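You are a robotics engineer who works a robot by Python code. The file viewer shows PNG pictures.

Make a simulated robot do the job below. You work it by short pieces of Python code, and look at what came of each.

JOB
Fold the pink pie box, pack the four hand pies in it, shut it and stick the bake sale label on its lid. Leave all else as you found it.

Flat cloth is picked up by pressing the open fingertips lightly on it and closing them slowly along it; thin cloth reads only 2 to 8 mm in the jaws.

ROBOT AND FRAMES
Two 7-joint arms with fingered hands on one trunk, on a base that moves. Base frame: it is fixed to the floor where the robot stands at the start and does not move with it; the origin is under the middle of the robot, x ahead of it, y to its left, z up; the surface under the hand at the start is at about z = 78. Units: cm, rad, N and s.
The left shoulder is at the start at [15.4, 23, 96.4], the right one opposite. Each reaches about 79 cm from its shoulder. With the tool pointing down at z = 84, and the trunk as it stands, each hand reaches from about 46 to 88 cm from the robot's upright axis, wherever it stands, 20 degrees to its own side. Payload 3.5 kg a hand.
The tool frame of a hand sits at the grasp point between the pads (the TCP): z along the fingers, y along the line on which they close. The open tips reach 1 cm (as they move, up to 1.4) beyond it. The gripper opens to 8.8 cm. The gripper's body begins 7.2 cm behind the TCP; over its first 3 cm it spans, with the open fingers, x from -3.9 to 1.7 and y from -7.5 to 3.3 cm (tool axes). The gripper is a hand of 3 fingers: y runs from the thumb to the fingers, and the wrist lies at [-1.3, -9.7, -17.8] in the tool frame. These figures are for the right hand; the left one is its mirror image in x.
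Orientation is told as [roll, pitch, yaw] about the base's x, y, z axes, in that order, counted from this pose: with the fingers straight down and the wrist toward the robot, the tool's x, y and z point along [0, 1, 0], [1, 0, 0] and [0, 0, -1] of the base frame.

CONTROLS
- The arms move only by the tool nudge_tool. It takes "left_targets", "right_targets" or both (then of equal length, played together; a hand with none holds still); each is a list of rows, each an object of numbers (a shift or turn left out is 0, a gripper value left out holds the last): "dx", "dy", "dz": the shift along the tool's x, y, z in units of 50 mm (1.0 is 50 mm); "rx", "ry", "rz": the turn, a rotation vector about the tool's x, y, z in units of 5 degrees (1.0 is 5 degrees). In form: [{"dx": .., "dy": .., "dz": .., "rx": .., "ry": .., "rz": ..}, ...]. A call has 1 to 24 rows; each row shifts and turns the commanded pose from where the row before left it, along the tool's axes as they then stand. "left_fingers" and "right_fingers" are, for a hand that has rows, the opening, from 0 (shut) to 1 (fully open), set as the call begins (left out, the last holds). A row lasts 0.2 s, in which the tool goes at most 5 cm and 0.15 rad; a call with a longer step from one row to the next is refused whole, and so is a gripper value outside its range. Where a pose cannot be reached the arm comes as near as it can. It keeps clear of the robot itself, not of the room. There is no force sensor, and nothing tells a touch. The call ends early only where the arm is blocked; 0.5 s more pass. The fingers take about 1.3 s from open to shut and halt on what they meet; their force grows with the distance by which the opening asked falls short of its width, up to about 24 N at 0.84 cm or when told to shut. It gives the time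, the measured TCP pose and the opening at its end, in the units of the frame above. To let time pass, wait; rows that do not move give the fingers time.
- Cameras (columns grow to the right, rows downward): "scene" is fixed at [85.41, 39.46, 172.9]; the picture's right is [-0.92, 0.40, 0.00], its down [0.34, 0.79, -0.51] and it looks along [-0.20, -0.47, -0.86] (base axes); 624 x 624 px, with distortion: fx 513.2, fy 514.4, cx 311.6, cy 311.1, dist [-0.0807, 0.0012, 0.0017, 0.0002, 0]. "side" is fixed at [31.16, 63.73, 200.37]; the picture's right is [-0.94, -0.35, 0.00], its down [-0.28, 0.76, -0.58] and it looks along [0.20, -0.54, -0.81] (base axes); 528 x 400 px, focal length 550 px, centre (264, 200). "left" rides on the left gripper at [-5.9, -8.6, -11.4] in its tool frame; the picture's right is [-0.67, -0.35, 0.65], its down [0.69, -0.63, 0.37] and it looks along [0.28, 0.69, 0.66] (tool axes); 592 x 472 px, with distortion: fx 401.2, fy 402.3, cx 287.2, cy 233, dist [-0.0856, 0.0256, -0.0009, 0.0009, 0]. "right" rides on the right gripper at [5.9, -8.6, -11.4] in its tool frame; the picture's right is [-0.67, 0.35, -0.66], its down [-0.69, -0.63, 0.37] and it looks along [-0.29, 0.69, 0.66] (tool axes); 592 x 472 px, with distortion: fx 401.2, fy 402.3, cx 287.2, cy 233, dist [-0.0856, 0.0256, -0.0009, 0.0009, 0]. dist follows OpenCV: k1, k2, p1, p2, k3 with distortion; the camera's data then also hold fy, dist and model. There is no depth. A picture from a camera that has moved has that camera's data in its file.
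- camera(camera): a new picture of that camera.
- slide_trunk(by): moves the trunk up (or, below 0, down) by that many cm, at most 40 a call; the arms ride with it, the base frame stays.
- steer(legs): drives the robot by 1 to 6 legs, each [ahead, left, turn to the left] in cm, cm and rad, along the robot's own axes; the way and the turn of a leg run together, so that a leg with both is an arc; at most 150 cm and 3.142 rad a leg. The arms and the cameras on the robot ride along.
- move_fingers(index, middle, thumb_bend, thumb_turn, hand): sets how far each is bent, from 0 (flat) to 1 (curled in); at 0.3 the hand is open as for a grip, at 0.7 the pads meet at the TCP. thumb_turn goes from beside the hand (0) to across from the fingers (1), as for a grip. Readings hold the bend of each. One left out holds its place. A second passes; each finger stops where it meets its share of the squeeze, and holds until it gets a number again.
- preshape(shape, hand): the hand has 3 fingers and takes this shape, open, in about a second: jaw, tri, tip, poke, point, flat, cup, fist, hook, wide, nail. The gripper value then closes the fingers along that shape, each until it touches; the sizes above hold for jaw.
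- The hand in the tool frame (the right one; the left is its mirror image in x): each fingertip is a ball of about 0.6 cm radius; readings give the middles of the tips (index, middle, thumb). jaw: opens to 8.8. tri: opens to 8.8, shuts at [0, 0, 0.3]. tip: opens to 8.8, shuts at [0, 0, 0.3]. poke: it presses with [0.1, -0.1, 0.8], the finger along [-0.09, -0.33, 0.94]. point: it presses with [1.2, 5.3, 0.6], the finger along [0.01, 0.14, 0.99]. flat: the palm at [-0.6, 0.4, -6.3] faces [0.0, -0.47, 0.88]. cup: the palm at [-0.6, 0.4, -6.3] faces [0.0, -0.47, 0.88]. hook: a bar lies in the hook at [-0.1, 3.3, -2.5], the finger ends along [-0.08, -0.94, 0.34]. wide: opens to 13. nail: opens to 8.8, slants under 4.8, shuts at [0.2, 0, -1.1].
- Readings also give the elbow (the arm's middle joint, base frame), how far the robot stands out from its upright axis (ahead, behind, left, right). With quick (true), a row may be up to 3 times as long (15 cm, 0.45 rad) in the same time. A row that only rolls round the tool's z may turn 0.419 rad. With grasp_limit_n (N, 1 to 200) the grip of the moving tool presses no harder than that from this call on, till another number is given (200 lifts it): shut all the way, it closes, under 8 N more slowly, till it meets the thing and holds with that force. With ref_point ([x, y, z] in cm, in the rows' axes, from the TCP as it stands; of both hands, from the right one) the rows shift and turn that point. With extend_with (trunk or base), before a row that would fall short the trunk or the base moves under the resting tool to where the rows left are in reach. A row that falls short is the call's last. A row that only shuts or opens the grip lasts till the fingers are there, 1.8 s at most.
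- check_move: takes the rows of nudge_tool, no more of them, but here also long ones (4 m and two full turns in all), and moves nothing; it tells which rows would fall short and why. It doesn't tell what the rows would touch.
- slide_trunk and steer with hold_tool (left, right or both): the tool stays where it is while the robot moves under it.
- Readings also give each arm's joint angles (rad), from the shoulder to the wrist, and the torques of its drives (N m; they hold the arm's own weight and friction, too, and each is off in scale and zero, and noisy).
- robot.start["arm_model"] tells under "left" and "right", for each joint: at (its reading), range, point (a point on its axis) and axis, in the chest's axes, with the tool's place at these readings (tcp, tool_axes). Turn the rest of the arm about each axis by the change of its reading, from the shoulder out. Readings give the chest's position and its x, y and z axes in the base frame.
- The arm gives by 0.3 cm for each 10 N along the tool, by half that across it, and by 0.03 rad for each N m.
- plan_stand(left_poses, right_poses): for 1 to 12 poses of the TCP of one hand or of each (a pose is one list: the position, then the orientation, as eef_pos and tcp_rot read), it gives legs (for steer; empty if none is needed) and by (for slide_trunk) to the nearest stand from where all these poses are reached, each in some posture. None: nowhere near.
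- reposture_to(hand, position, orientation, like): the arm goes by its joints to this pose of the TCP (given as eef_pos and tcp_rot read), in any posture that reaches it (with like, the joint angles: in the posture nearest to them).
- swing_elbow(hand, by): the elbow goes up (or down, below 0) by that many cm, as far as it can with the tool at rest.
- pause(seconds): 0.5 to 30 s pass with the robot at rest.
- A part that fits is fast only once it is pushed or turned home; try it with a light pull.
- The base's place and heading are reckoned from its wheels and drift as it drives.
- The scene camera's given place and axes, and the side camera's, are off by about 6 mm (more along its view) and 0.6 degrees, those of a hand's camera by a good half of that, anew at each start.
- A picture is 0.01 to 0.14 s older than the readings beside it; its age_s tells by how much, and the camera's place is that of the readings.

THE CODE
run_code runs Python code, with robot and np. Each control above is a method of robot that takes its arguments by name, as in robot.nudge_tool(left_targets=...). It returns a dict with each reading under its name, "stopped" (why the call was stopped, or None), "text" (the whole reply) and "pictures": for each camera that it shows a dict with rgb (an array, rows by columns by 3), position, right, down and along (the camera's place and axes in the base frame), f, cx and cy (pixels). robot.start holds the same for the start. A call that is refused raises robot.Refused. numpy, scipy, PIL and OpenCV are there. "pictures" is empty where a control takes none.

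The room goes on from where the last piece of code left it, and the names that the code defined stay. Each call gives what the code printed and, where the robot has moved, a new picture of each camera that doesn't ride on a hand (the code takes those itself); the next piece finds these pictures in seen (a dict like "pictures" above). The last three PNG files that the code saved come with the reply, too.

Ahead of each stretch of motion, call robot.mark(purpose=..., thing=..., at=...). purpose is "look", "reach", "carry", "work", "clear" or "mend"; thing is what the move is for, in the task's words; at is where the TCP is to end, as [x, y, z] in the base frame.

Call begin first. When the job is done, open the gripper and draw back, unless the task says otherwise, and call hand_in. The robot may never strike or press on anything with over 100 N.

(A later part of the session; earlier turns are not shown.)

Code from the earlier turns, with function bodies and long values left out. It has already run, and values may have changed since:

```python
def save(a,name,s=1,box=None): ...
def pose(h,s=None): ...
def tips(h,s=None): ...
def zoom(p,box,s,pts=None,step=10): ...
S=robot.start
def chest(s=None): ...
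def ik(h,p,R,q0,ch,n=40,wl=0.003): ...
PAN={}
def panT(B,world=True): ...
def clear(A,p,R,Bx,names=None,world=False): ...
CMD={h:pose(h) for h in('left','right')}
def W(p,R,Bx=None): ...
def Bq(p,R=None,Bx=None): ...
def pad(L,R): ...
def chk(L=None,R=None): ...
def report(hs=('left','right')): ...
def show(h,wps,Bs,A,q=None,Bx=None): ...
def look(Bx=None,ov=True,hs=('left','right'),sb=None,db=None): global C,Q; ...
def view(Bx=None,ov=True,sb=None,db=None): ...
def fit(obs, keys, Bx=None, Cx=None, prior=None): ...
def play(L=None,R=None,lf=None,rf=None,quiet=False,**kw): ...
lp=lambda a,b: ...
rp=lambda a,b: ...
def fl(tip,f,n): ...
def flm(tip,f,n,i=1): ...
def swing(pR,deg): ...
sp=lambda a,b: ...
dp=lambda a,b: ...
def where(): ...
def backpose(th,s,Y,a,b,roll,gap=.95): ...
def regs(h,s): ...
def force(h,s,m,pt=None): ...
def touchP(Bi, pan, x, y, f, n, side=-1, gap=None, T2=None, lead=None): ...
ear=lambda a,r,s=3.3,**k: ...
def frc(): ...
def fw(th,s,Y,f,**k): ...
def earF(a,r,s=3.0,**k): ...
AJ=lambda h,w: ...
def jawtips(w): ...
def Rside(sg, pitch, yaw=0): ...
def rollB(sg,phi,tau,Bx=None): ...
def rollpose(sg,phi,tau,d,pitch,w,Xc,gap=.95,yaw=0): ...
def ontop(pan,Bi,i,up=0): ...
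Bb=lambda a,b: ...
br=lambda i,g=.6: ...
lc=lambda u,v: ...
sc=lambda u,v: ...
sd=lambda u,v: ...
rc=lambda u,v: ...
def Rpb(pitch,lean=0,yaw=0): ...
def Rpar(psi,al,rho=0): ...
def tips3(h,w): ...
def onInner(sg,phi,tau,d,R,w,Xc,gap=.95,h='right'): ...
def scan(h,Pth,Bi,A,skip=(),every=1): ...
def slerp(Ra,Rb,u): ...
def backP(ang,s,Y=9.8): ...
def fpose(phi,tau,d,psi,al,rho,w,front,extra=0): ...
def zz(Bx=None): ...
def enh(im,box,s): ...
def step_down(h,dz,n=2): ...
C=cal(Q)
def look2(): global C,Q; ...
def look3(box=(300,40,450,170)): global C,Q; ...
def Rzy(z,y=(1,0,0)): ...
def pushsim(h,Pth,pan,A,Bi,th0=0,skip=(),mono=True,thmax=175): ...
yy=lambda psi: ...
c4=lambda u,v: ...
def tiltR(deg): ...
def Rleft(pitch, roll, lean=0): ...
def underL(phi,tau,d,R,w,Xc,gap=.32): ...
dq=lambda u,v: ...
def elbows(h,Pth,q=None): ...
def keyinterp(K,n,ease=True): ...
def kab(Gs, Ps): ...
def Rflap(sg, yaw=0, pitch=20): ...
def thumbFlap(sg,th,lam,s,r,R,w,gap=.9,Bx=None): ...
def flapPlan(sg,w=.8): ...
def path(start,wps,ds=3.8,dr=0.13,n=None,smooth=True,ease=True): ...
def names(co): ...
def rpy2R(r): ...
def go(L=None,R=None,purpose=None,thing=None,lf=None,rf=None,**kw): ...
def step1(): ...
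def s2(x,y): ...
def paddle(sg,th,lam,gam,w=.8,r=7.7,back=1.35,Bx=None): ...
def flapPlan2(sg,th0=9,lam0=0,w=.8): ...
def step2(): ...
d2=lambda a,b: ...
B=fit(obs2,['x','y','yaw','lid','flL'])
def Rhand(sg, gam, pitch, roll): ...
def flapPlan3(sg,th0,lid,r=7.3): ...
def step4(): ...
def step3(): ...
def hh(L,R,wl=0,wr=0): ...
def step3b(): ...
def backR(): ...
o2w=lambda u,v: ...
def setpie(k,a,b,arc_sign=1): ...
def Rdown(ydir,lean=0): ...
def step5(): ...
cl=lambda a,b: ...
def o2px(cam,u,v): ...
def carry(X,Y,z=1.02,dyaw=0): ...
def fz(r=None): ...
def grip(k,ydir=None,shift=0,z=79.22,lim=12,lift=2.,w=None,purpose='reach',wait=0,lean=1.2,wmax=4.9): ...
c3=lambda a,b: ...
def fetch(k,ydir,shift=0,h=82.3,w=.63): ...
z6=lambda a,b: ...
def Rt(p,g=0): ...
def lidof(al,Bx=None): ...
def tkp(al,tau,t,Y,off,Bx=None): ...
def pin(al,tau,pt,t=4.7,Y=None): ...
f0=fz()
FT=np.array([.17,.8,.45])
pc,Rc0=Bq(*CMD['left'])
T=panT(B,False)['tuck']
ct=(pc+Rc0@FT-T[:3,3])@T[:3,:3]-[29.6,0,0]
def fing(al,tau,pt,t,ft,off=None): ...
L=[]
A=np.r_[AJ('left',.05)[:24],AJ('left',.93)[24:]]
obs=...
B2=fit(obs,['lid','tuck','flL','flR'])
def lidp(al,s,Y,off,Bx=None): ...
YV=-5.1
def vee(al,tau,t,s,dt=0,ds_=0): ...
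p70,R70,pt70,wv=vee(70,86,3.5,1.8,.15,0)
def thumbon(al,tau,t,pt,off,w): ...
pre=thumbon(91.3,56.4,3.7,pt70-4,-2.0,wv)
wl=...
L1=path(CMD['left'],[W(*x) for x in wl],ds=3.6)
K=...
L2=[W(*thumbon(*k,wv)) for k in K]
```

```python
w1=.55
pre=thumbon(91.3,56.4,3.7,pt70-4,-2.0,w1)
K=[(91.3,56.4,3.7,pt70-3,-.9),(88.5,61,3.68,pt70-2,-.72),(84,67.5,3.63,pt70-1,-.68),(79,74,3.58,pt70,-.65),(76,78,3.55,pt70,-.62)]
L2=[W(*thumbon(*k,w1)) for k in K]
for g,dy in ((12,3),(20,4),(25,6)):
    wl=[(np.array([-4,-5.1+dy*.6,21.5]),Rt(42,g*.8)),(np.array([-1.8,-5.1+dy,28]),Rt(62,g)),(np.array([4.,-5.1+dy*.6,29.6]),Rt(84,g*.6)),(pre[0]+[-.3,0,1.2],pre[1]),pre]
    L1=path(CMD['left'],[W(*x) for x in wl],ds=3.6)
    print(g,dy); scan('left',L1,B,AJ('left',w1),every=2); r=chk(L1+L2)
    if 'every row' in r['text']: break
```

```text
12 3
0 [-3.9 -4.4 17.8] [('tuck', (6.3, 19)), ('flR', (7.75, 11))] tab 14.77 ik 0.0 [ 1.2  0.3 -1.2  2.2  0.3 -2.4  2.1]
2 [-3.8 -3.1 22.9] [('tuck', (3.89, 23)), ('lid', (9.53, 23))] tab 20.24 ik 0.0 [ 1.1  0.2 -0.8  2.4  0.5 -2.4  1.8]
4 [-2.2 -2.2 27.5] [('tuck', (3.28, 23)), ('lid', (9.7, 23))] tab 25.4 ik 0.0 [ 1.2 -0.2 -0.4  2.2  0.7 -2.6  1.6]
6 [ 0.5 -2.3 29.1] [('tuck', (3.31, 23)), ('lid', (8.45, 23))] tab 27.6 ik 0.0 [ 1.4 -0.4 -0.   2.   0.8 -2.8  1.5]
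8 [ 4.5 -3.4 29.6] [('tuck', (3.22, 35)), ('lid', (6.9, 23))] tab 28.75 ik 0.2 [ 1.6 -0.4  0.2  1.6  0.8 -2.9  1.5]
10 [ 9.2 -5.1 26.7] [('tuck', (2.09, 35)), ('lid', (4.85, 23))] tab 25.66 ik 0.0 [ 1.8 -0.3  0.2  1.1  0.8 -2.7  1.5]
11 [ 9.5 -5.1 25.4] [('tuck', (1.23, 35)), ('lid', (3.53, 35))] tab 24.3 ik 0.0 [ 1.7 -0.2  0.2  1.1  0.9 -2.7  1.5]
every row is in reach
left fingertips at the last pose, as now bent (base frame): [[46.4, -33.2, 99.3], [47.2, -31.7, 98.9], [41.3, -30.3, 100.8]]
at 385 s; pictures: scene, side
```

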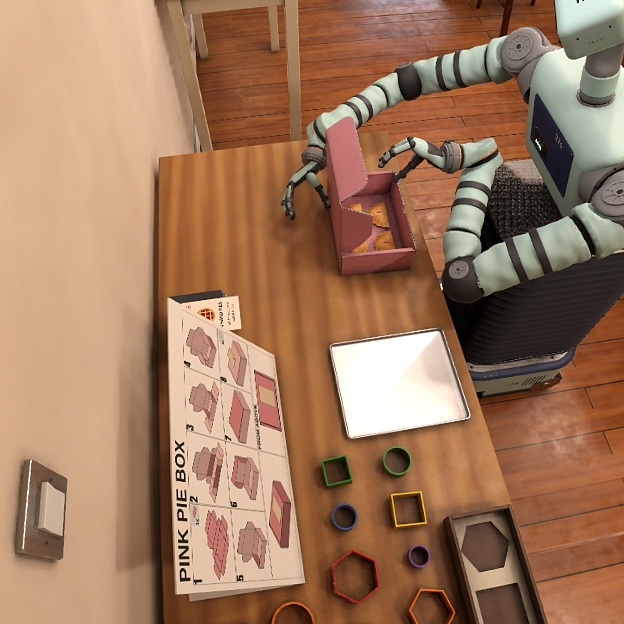

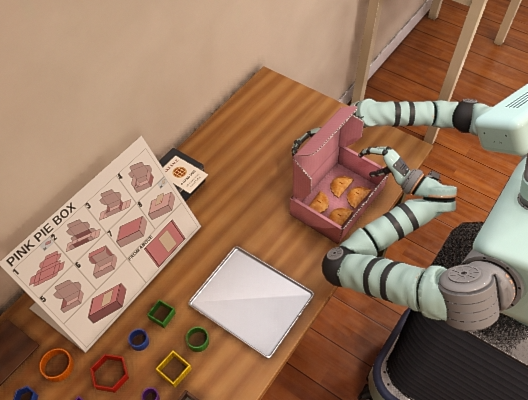

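```python
def track(h,P,q=None,every=2):
    q=np.array(S[h+'_joint angles']) if q is None else q; o=[]
    for i,(pw,Rw) in enumerate(P):
        q,e1,_,pts=ik(h,pw,Rw,q,chest())
        if i%every==0 or i==len(P)-1: print('  ',i,Bq(pw).round(1),'e',round(e1,1),q.round(1),'elbow',Bq(pts[3]).round(0))
    return q
for g,dy,pa,pb in ((20,4,42,62),(30,5,38,55),(35,8,34,50)):
    wl=[(np.array([-3.5,-5.1+dy*.6,21.5]),Rt(pa,g*.8)),(np.array([-1.3,-5.1+dy,28]),Rt(pb,g)),(np.array([5.,-5.1+dy*.6,29.6]),Rt(pb+22,g*.7)),(pre[0]+[-.3,0,1.2],pre[1]),pre]
    L1=path(CMD['left'],[W(*x) for x in wl],ds=3.6)
    print(g,dy); track('left',L1+L2,every=3)
```

```text
20 4
   0 [-3.8 -4.5 17.2] e 0.0 [ 1.2  0.3 -1.2  2.2  0.3 -2.4  2.1] elbow [-15.  24.  11.]
   3 [-3.1 -2.2 23.7] e 0.0 [ 1.2  0.3 -0.7  2.4  0.6 -2.3  1.8] elbow [-16.  25.  10.]
   6 [ 0.3 -1.1 28.7] e 0.0 [ 1.5  0.4 -0.5  2.1  1.5 -2.5  2.2] elbow [-12.  25.  19.]
   9 [ 6.2 -3.4 29.4] e 0.0 [ 1.8  0.5 -0.7  1.6  1.7 -2.2  2. ] elbow [-10.  25.  31.]
   12 [ 9.5 -5.1 25.4] e 0.0 [ 2.   0.4 -0.9  1.1  1.8 -2.1  1.8] elbow [-11.  19.  34.]
   15 [ 6.3 -5.1 23. ] e 0.0 [ 2.   0.5 -1.1  1.3  1.9 -2.1  1.9] elbow [-11.  22.  34.]
   17 [ 4.  -5.1 21.4] e 0.0 [ 2.   0.5 -1.2  1.4  2.  -2.   2. ] elbow [-11.  23.  35.]
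30 5
   0 [-3.9 -4.6 16.7] e 0.0 [ 1.2  0.3 -1.2  2.2  0.2 -2.4  2.2] elbow [-15.  24.  11.]
   3 [-3.5 -2.  21.7] e 0.0 [ 1.2  0.6 -1.   2.5  0.3 -1.9  2. ] elbow [-16.  32.  13.]
   6 [-0.6 -0.  28.4] e 0.0 [ 1.3  0.6 -0.5  2.3  1.1 -2.   2. ] elbow [-14.  31.  17.]
   9 [ 5.1 -2.2 29.6] e 0.0 [ 1.6  0.6 -0.6  1.8  1.5 -2.1  2. ] elbow [-11.  28.  26.]
   12 [ 8.3 -4.7 27.9] e 0.0 [ 1.9  0.5 -0.8  1.3  1.8 -2.1  1.9] elbow [-11.  22.  33.]
   15 [ 8.9 -5.1 24.4] e 0.0 [ 2.   0.4 -1.   1.2  1.9 -2.1  1.8] elbow [-11.  20.  34.]
   18 [ 4.8 -5.1 22.1] e 0.0 [ 2.   0.5 -1.1  1.4  2.  -2.   1.9] elbow [-11.  22.  35.]
   19 [ 4.  -5.1 21.4] e 0.0 [ 2.   0.5 -1.2  1.4  2.  -2.   2. ] elbow [-11.  23.  35.]
35 8
   0 [-3.9 -4.4 16.5] e 0.0 [ 1.2  0.3 -1.3  2.2  0.2 -2.4  2.2] elbow [-15.  25.  11.]
   3 [-3.6 -0.7 20.9] e 0.0 [ 1.2  0.7 -1.1  2.5  0.1 -1.8  2.1] elbow [-17.  36.  14.]
   6 [-1.   2.9 28.2] e 0.0 [ 1.1  0.7 -0.4  2.4  0.9 -1.7  1.8] elbow [-17.  35.  14.]
   9 [ 4.8 -0.1 29.6] e 0.0 [ 1.5  0.6 -0.5  2.   1.3 -2.   1.9] elbow [-12.  31.  23.]
   12 [ 7.7 -3.7 28.7] e 0.0 [ 1.8  0.5 -0.8  1.5  1.7 -2.1  1.9] elbow [-10.  25.  31.]
   15 [ 9.5 -5.1 25.4] e 0.0 [ 2.   0.4 -1.   1.1  1.8 -2.1  1.8] elbow [-11.  20.  34.]
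   18 [ 6.3 -5.1 23. ] e 0.0 [ 2.   0.5 -1.1  1.3  2.  -2.1  1.9] elbow [-11.  22.  35.]
   20 [ 4.  -5.1 21.4] e 0.0 [ 2.   0.5 -1.2  1.4  2.  -2.   2. ] elbow [-11.  23.  35.]
at 385 s; pictures: none, as the robot has not moved
```

```python
g,dy,pa,pb=30,5,38,55
wl=[(np.array([-3.5,-5.1+dy*.6,21.5]),Rt(pa,g*.8)),(np.array([-1.3,-5.1+dy,28]),Rt(pb,g)),(np.array([5.,-5.1+dy*.6,29.6]),Rt(pb+22,g*.7)),(pre[0]+[-.3,0,1.2],pre[1]),pre]
L1=path(CMD['left'],[W(*x) for x in wl],ds=3.6,dr=.145)
print(min(min(v[0] for v in clear(AJ('left',w1),*Bq(*x),B).values()) for x in L1),len(L1))
r=go(L1,None,'mend','lid of the pie box',lf=w1,quiet=True); report(('left',)); f0=fz(); frc()
if r and not r['stopped'] and np.linalg.norm(pose('left')[0]-L1[-1][0])<.7:
    r=go(L2,None,'work','lid of the pie box',quiet=True); report(); print(f0-fz()); frc()
    B.update(lid=lidof(76),tuck=78)
look(B)
```

```text
1.23 13
EXTRA {"left joints allow a turn about the tool's z of": [1.571, -0.698]}
left tcp(box) [ 9.52 -4.8  25.32] err [-0.02  0.3  -0.05] rot [-0.1  0.3 -0.1] w 4.88 bend [0.48, 0.48, 0.47, 1.0] 
   tips [[12.48, -5.29, 24.6], [12.36, -3.9, 24.6], [6.36, -4.8, 25.47]] 
   q [2.033, 0.447, -1.077, 1.178, 1.902, -2.018, 1.761] tau [21.37, 6.06, 7.14, -0.44, -0.05, -0.06, 0.02] elbow [-11.  21.  36.]
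F right (box axes) [-2.  -1.9  0.6] F left [-4.6  1.2  9.3]
EXTRA {"left joints allow a turn about the tool's z of": [2.094, -1.047]}
left tcp(box) [ 3.7  -4.83 21.58] err [-0.25  0.27  0.14] rot [ 0.1 -0.1 -0.1] w 4.78 bend [0.48, 0.48, 0.49, 1.0] 
   tips [[6.62, -5.33, 20.67], [6.5, -3.94, 20.69], [0.62, -4.89, 22.04]] 
   q [1.991, 0.529, -1.145, 1.468, 2.005, -2.035, 1.984] tau [19.72, 3.94, 7.33, -0.84, 0.14, -0.07, -0.07] elbow [-11.  23.  35.]
right tcp(box) [13.01 -4.23  4.42] err [ 0.06 -0.22  0.14] rot [ 0.  -0.2  0.1] w 7.04 bend [0.38, 0.38, 0.39, 0.98] 
   tips [[16.96, -2.91, 4.77], [17.01, -3.39, 3.44], [8.86, -4.89, 4.38]] 
   q [1.019, 0.747, -0.723, 1.389, 1.995, -0.63, 0.574] tau [13.61, 5.27, 5.35, 3.07, 0.17, 0.33, -0.05] elbow [-17. -39.  12.]
1.43585114875314
F right (box axes) [ 0.3  0.7 -0.5] F left [-4.6  1.7  7.8]
at 389 s; pictures: scene, side, a.png, b.png
```

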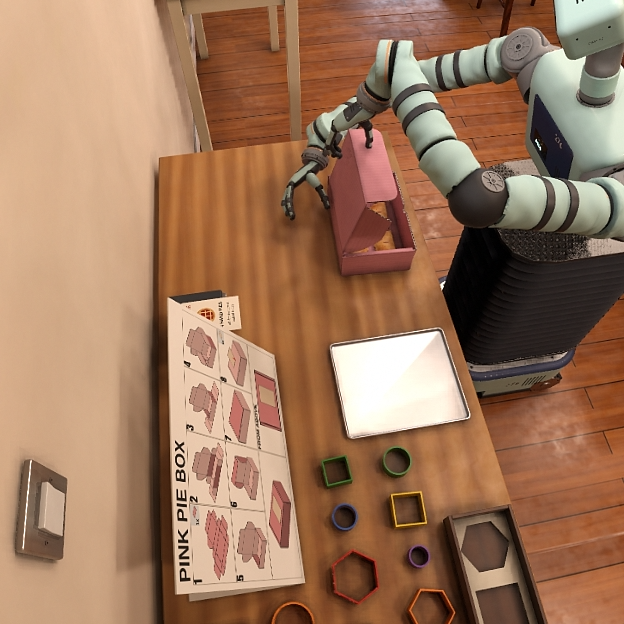

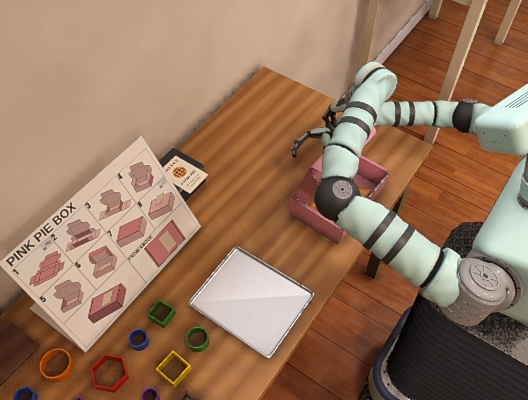

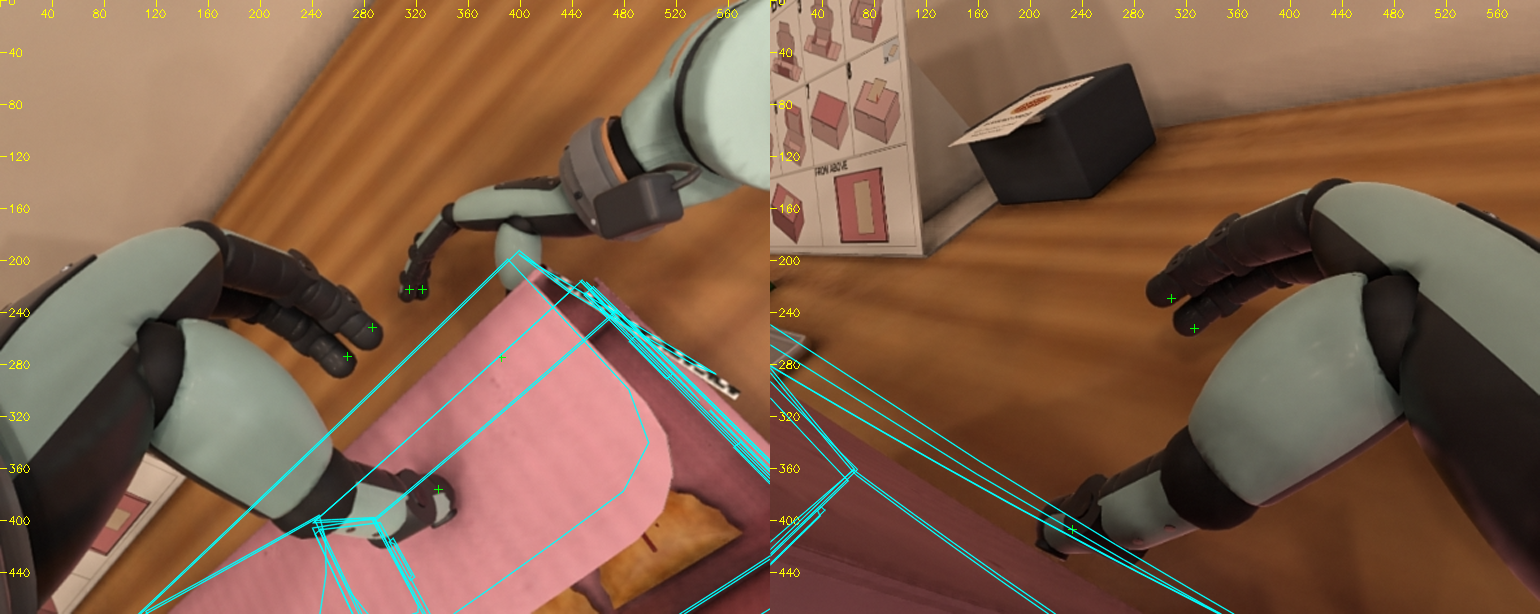

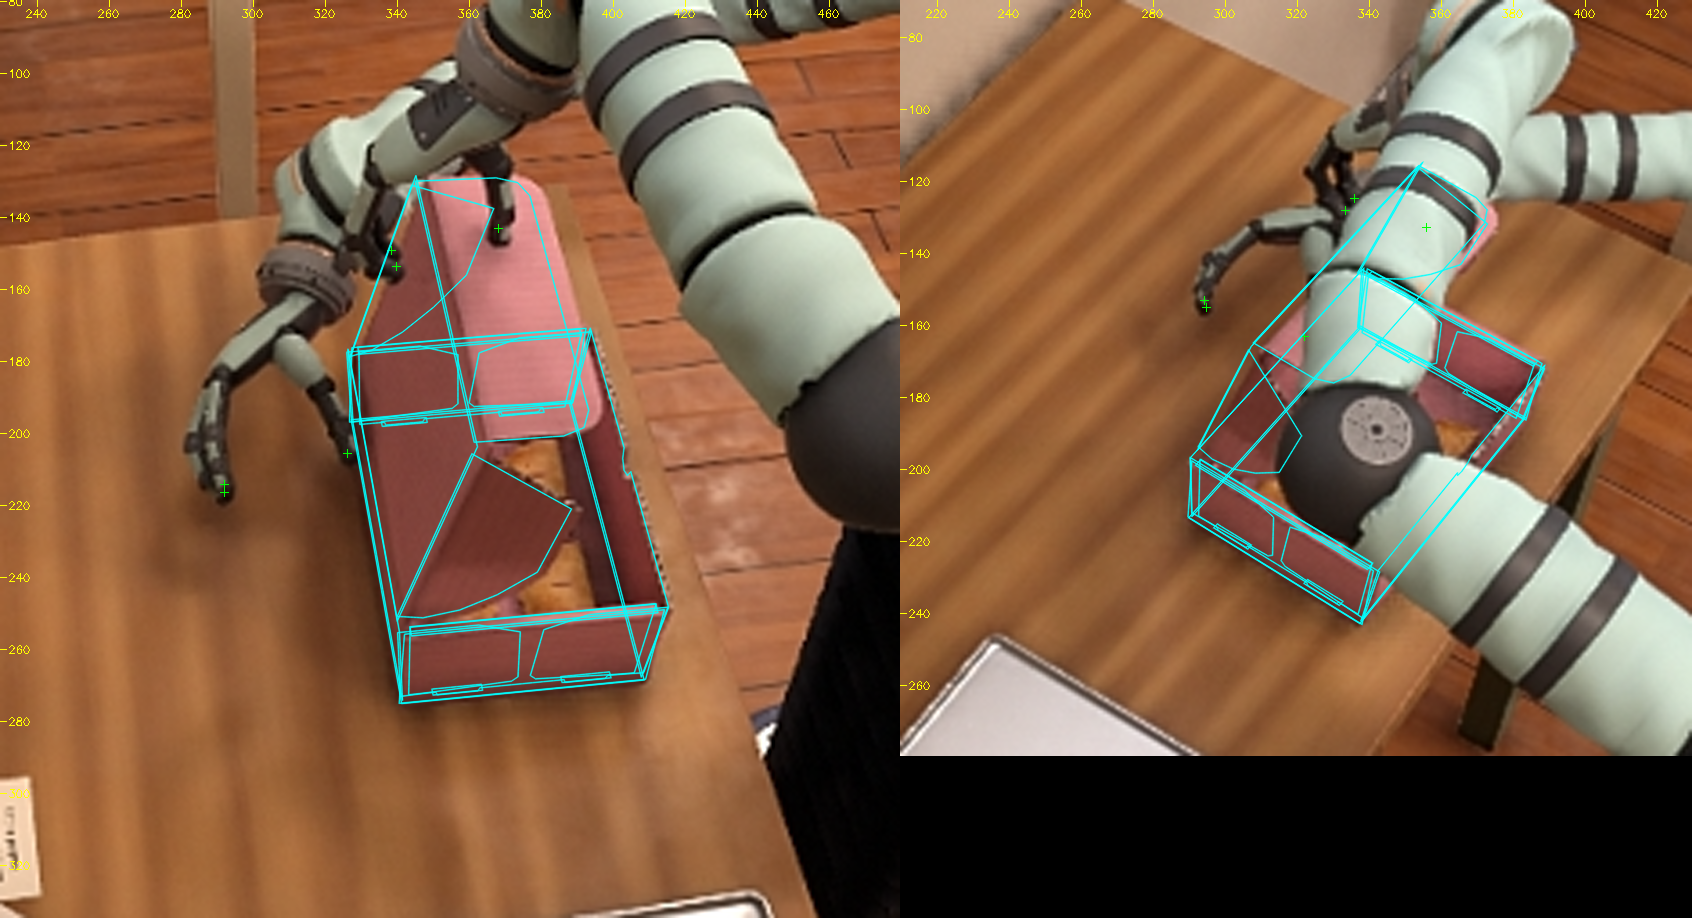

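```python
obs=[('left','lid',29.6,-10.65,lp(540,266)),('left','tuck',35.6,-9.7,lp(672,468)),('scene','lid',29.6,10.65,sp(486,444)),('scene','tuck',35.6,-9.7,sp(541,183)),('scene','tuck',35.6,9.7,sp(599,425)),('left','flR',26.8,-17,lp(739,393)),('scene','flL',26.8,17,sp(580,511))]
B2=fit(obs,['lid','tuck','flL','flR']); print('alpha',180-B2['back']-B2['lid'])
T=panT(B2)['tuck']; tt=((tips('left')-T[:3,3])@T[:3,:3]-[29.6,0,0]); print(tt.round(2))
T=panT(B2)['lid']; tt=((tips('left')-T[:3,3])@T[:3,:3]-[29.6,0,0]); print(tt.round(2))
save(np.hstack([zoom(C['left'],(400,180,592,380),5,step=10)]),'a.png')
save(np.hstack([zoom(C['scene'],(325,195,405,280),9,step=10),zoom(C['side'],(280,150,345,235),9,step=10)]),'b.png')
```

```text
{'lid': np.float64(21.36), 'tuck': np.float64(73.26), 'flL': np.float64(80.78), 'flR': np.float64(76.26)} res [-0.7  1.3  1.2  1.7  2.6  2.2 -5.3 -1.1  0.2  0.4 -2.2 -1.7  0.1 -0. ]
alpha 72.64005790856214
[[-2.95 -5.33  0.45]
 [-2.83 -3.94  0.43]
 [ 3.03 -4.89 -0.99]]
[[-1.37 -5.33 -2.76]
 [-1.32 -3.94 -2.66]
 [ 1.73 -4.89  2.55]]
at 389 s; pictures: a.png, b.png
```

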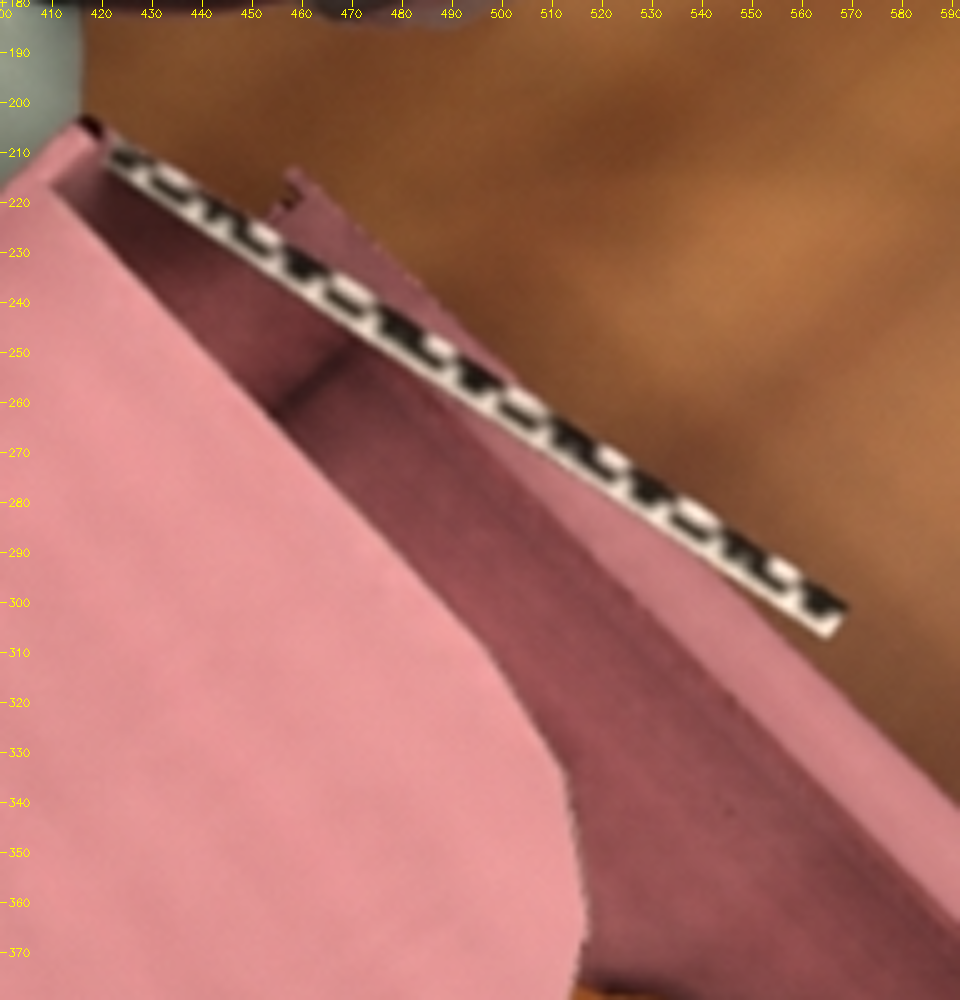

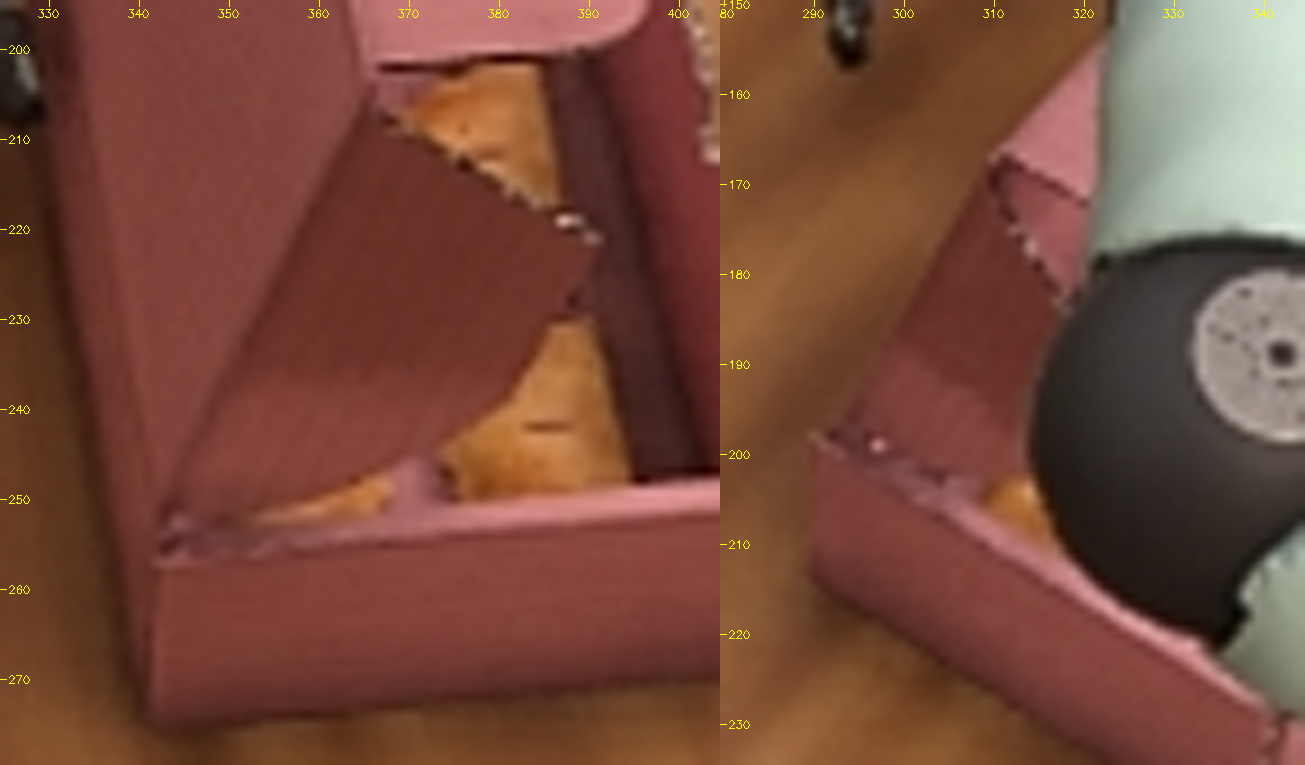

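```python
B.update(lid=B2['lid'],tuck=B2['tuck'])
p,R,pt,wv=vee(70,85,3.0,1.7,.1,0); print(p,pt,wv)
p0,R0=Bq(*CMD['left']); cor=np.array([.2,0,-.1])
P=[(p0+(p+cor-p0)*u,slerp(R0,R,u)) for u in (.35,.7,1)]
for al in (67,64):
    p_,R_,_,_=vee(al,85,3.0,1.7,.1,0); P.append((p_+cor,R_))
print(np.round([x[0] for x in P],2))
r=go([W(*x) for x in P],None,'work','lid of the pie box',lf=float(wv),quiet=True); report(); print(f0-fz()); frc()
B.update(lid=lidof(64),tuck=85); look(B)
```

```text
[ 2.15831581 -5.1        20.39553211] 104.94830704969559 0.35613951038334174
[[ 3.4  -5.1  21.04]
 [ 2.84 -5.1  20.64]
 [ 2.36 -5.1  20.3 ]
 [ 1.66 -5.1  19.97]
 [ 0.99 -5.1  19.6 ]]
EXTRA {"left joints allow a turn about the tool's z of": [2.269, -1.047]}
left tcp(box) [ 0.75 -4.75 19.85] err [-0.23  0.35  0.25] rot [ 0.1  0.3 -0.2] w 3.1 bend [0.55, 0.55, 0.57, 1.0] 
   tips [[2.96, -5.26, 19.03], [2.91, -3.79, 19.19], [-1.56, -4.62, 19.89]] 
   q [1.984, 0.572, -1.187, 1.656, 1.974, -2.012, 2.124] tau [17.02, 3.67, 6.01, -0.4, 0.51, 0.08, 0.01] elbow [-11.  25.  35.]
right tcp(box) [13.01 -4.22  4.42] err [ 0.06 -0.22  0.14] rot [ 0.  -0.2  0.1] w 7.04 bend [0.38, 0.38, 0.39, 0.98] 
   tips [[16.96, -2.9, 4.77], [17.01, -3.38, 3.44], [8.85, -4.88, 4.38]] 
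   q [1.019, 0.745, -0.723, 1.389, 1.995, -0.632, 0.572] tau [13.5, 5.75, 5.23, 3.39, 0.15, 0.37, -0.02] elbow [-17. -39.  12.]
5.761517262302983
F right (box axes) [ 0.   0.4 -0.1] F left [-4.8  1.2  3.5]
at 391 s; pictures: scene, side, a.png, b.png
```

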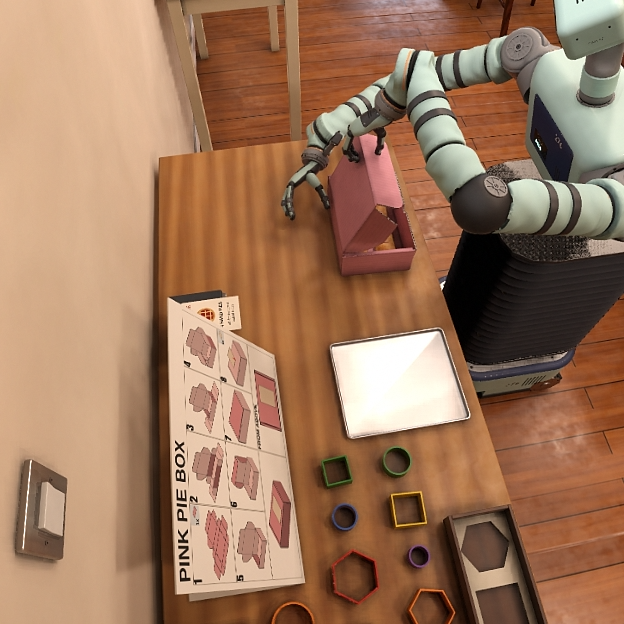

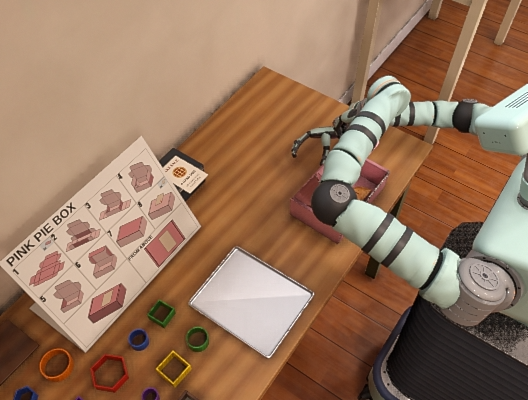

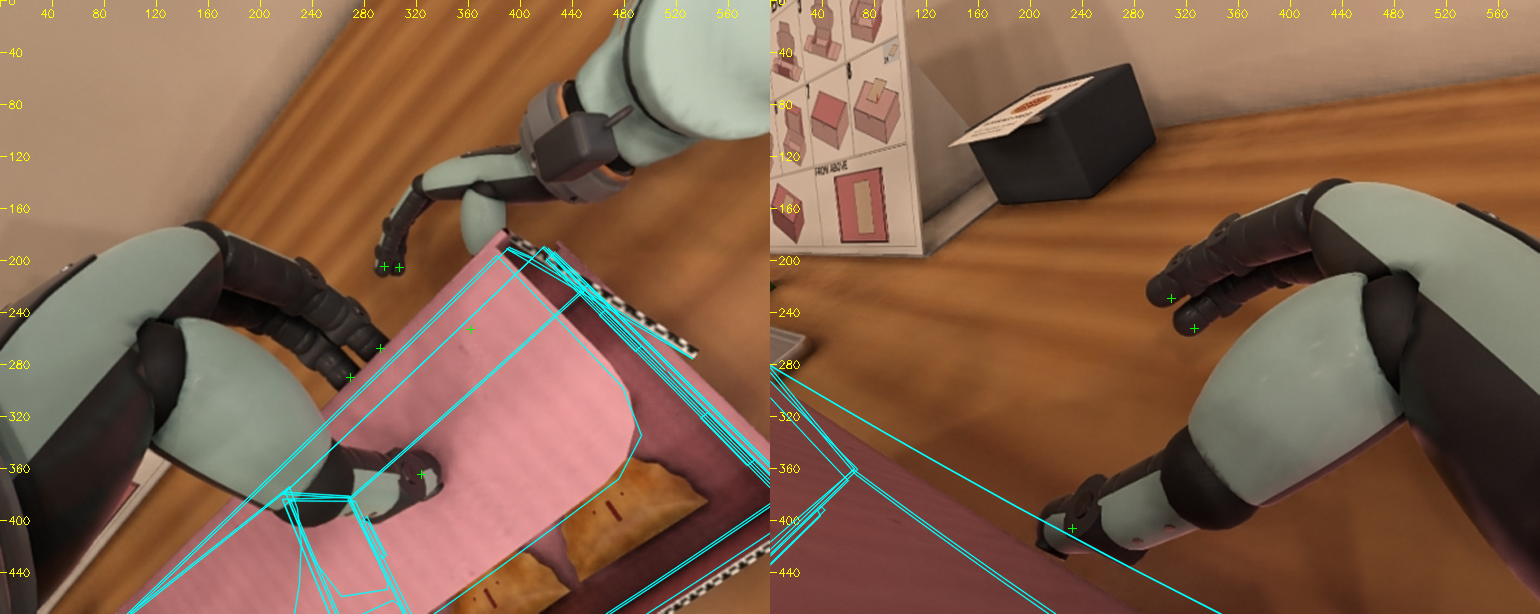

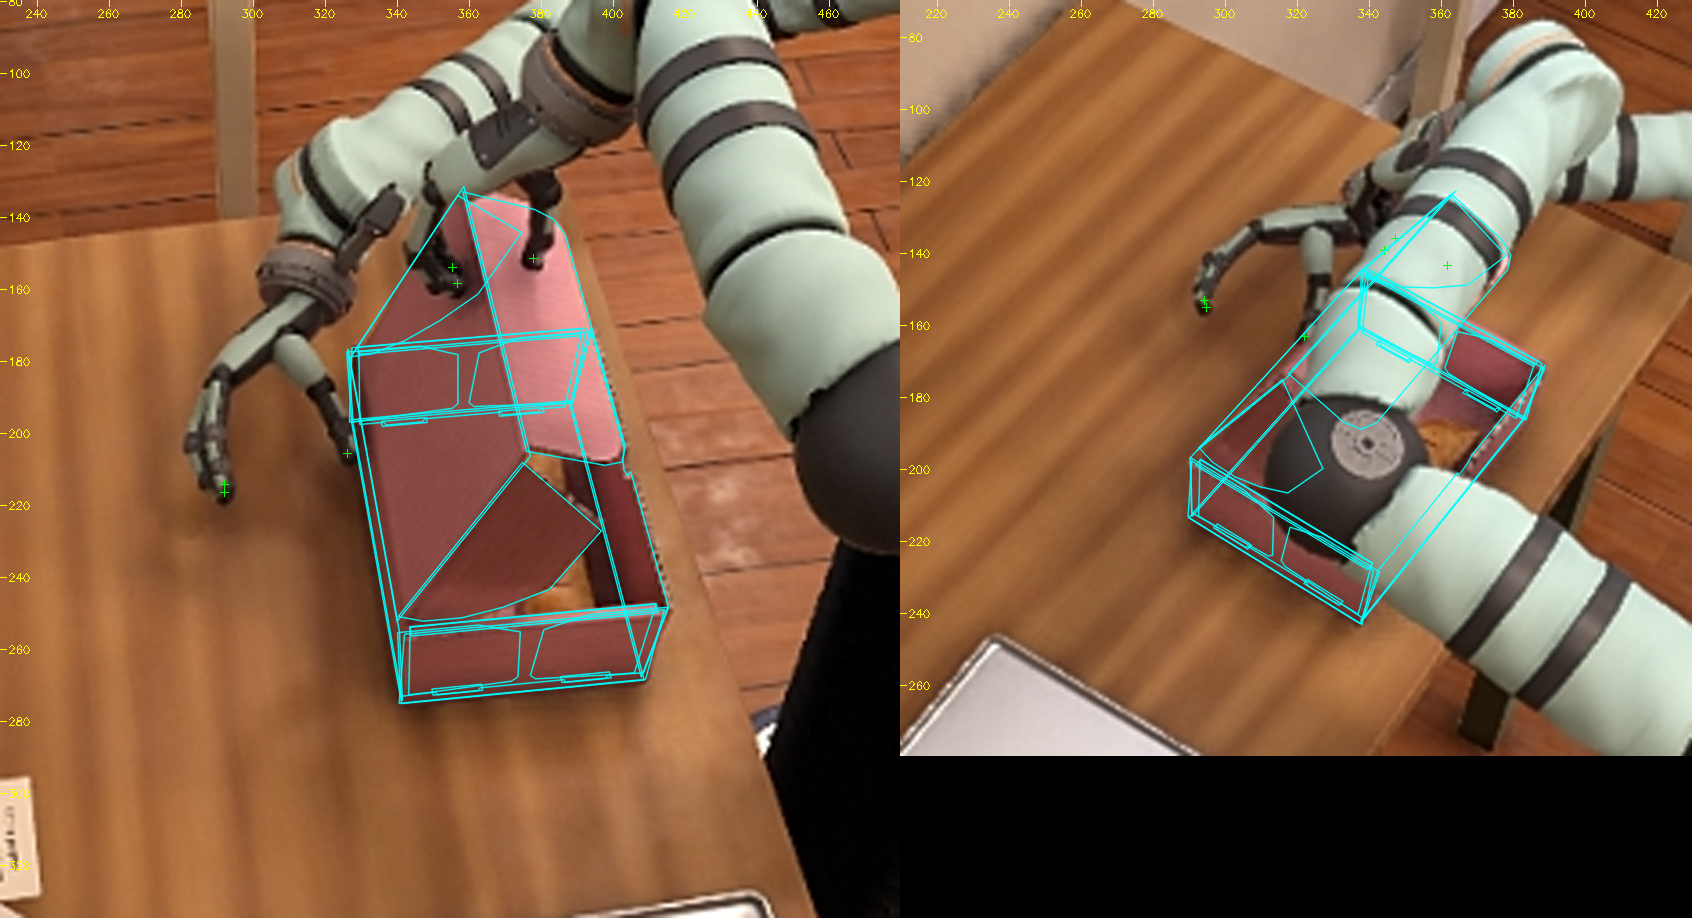

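```python
P=[]
for al in (61.5,59,57):
    p_,R_,_,_=vee(al,85,3.0,1.7,.1,0); P.append((p_+cor,R_))
r=go([W(*x) for x in P],None,'work','lid of the pie box',quiet=True); report(('left',)); print(f0-fz()); frc()
B.update(lid=lidof(57.5),tuck=84); look(B)
save(np.hstack([zoom(C['left'],(360,130,592,350),4,step=20),zoom(C['scene'],(325,192,413,280),10,step=10)]),'c.png')
```

```text
EXTRA {"left joints allow a turn about the tool's z of": [2.443, -1.047]}
left tcp(box) [-0.47 -4.99 18.9 ] err [0.04 0.11 0.29] rot [-0.1 -0.6  0. ] w 3.37 bend [0.55, 0.54, 0.56, 1.0] 
   tips [[1.82, -5.4, 18.52], [1.97, -4.13, 18.56], [-2.62, -4.89, 18.64]] 
   q [1.974, 0.586, -1.218, 1.819, 1.85, -2.025, 2.271] tau [13.03, 1.33, 3.65, 0.31, 1.21, 0.48, -0.05] elbow [-11.  25.  35.]
13.532414723001647
F right (box axes) [ 0.1  0.5 -0.5] F left [-5.4  1.  -4.3]
at 392 s; pictures: scene, side, a.png, b.png, c.png
```

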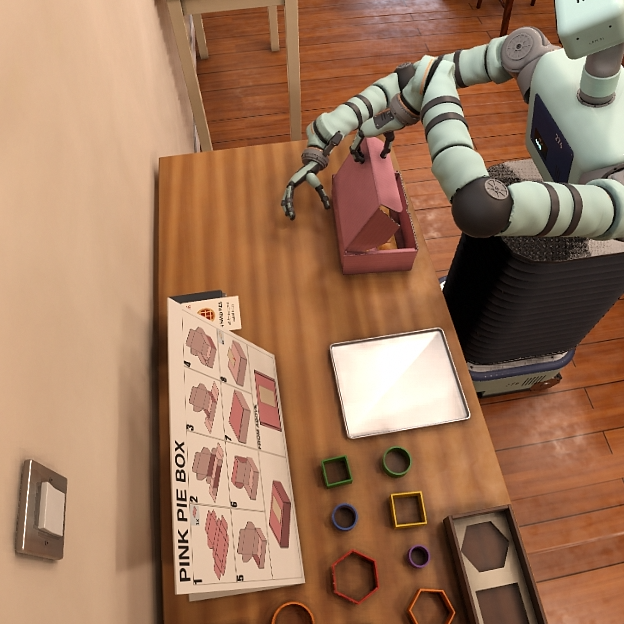

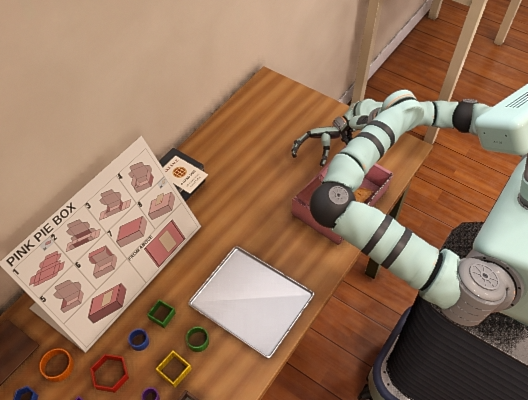

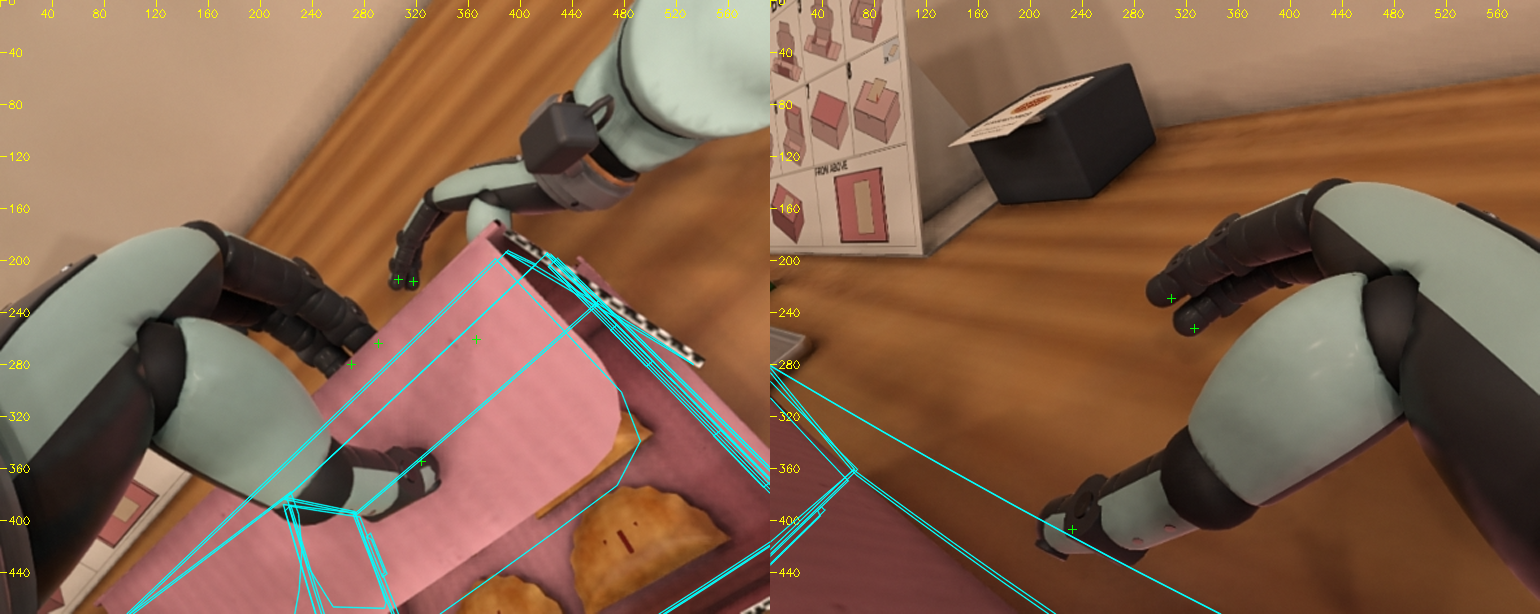

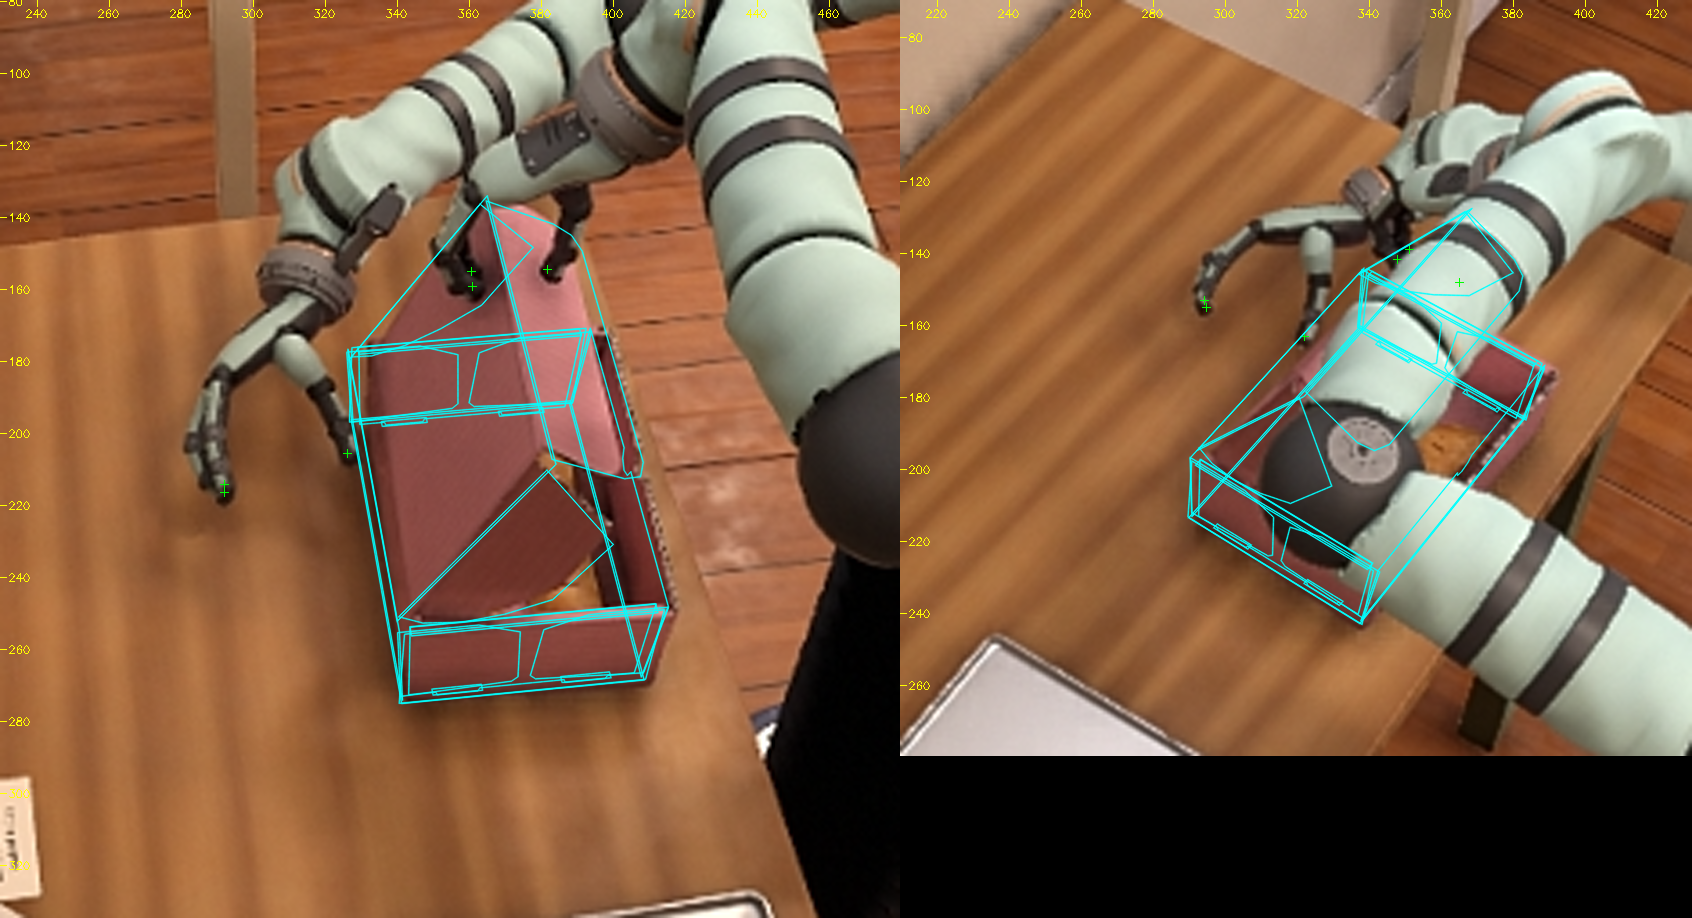

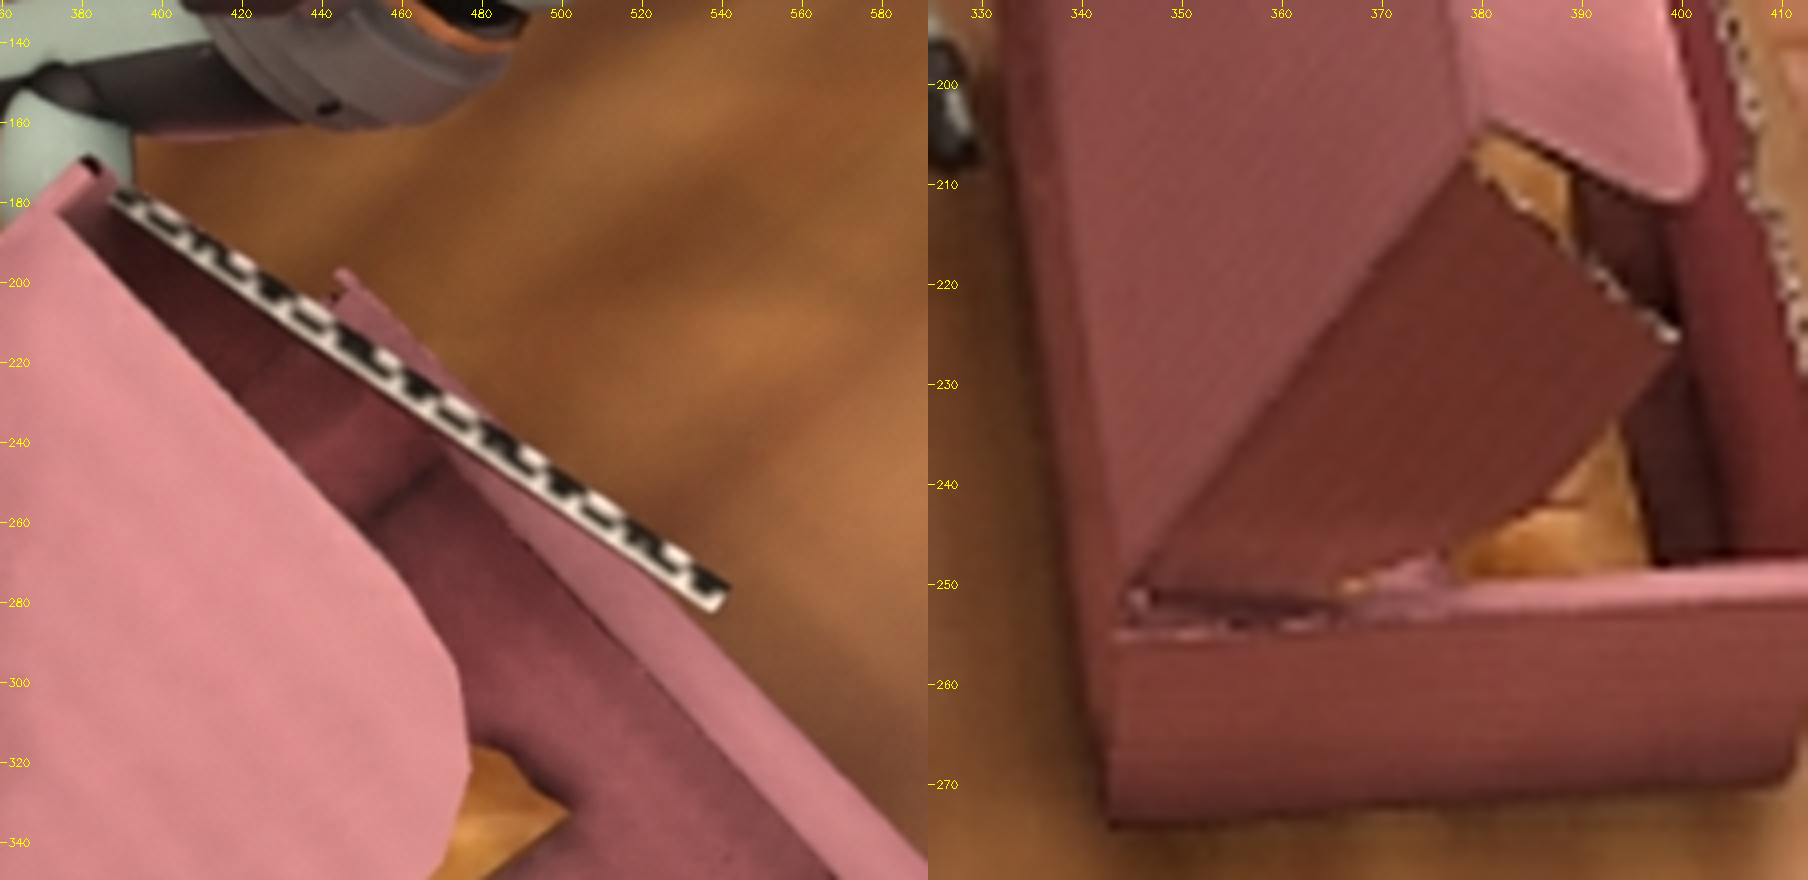

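```python
obs=[('scene','base',7.62,11.8,(342.6,274.3)),('scene','base',-7.62,11.8,(410.8,269.5)),('scene','flL',26.8,17,(399.5,225.2)),('scene','lid',29.6,10.65,(379,205)),('scene','tuck',35.6,9.7,(401.2,210.5)),('scene','front',-14.78,-11.5,sp(612,331)),('scene','front',-14.78,11.5,sp(677,610)),('side','front',-14.78,-11.5,d2(1556,374)),
('left','lid',29.6,-10.65,(382,170)),('left','flR',26.8,-17,(540,279)),('left','oR',7.75,-18.9,(445,197),-.2),('left','tuck',35.6,-9.7,(477,321)),('left','tuck',29.6,10.25,lp(97,607))]
B2=fit(obs,['x','y','yaw','lid','tuck','flL','flR']); print('alpha',180-B2['back']-B2['lid'])
for nm in ('tuck','lid'):
    T=panT(B2)[nm]; print(nm,((tips('left')-T[:3,3])@T[:3,:3]-[29.6,0,0]).round(2).tolist())
view(B2)
```

```text
{'x': np.float64(42.39), 'y': np.float64(-26.47), 'yaw': np.float64(-18.8), 'lid': np.float64(30.16), 'tuck': np.float64(97.95), 'flL': np.float64(82.05), 'flR': np.float64(76.24)} res [ 1.  -1.6 -0.2 -1.4 -0.9  0.1  0.5  0.2  0.7  2.2 -0.6 -1.9  0.8 -2.
  2.   0.4 -1.7  1.8 -1.1 -0.8 -1.8  1.6  1.2  1.4  1.6 -4.1]
alpha 63.841289141230924
tuck [[-0.1, -5.17, 2.17], [-0.22, -3.89, 2.19], [3.52, -4.8, -0.43]]
lid [[-2.23, -5.17, -0.51], [-2.24, -3.89, -0.63], [-0.16, -4.8, 3.43]]
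at 392 s; pictures: a.png, b.png
```

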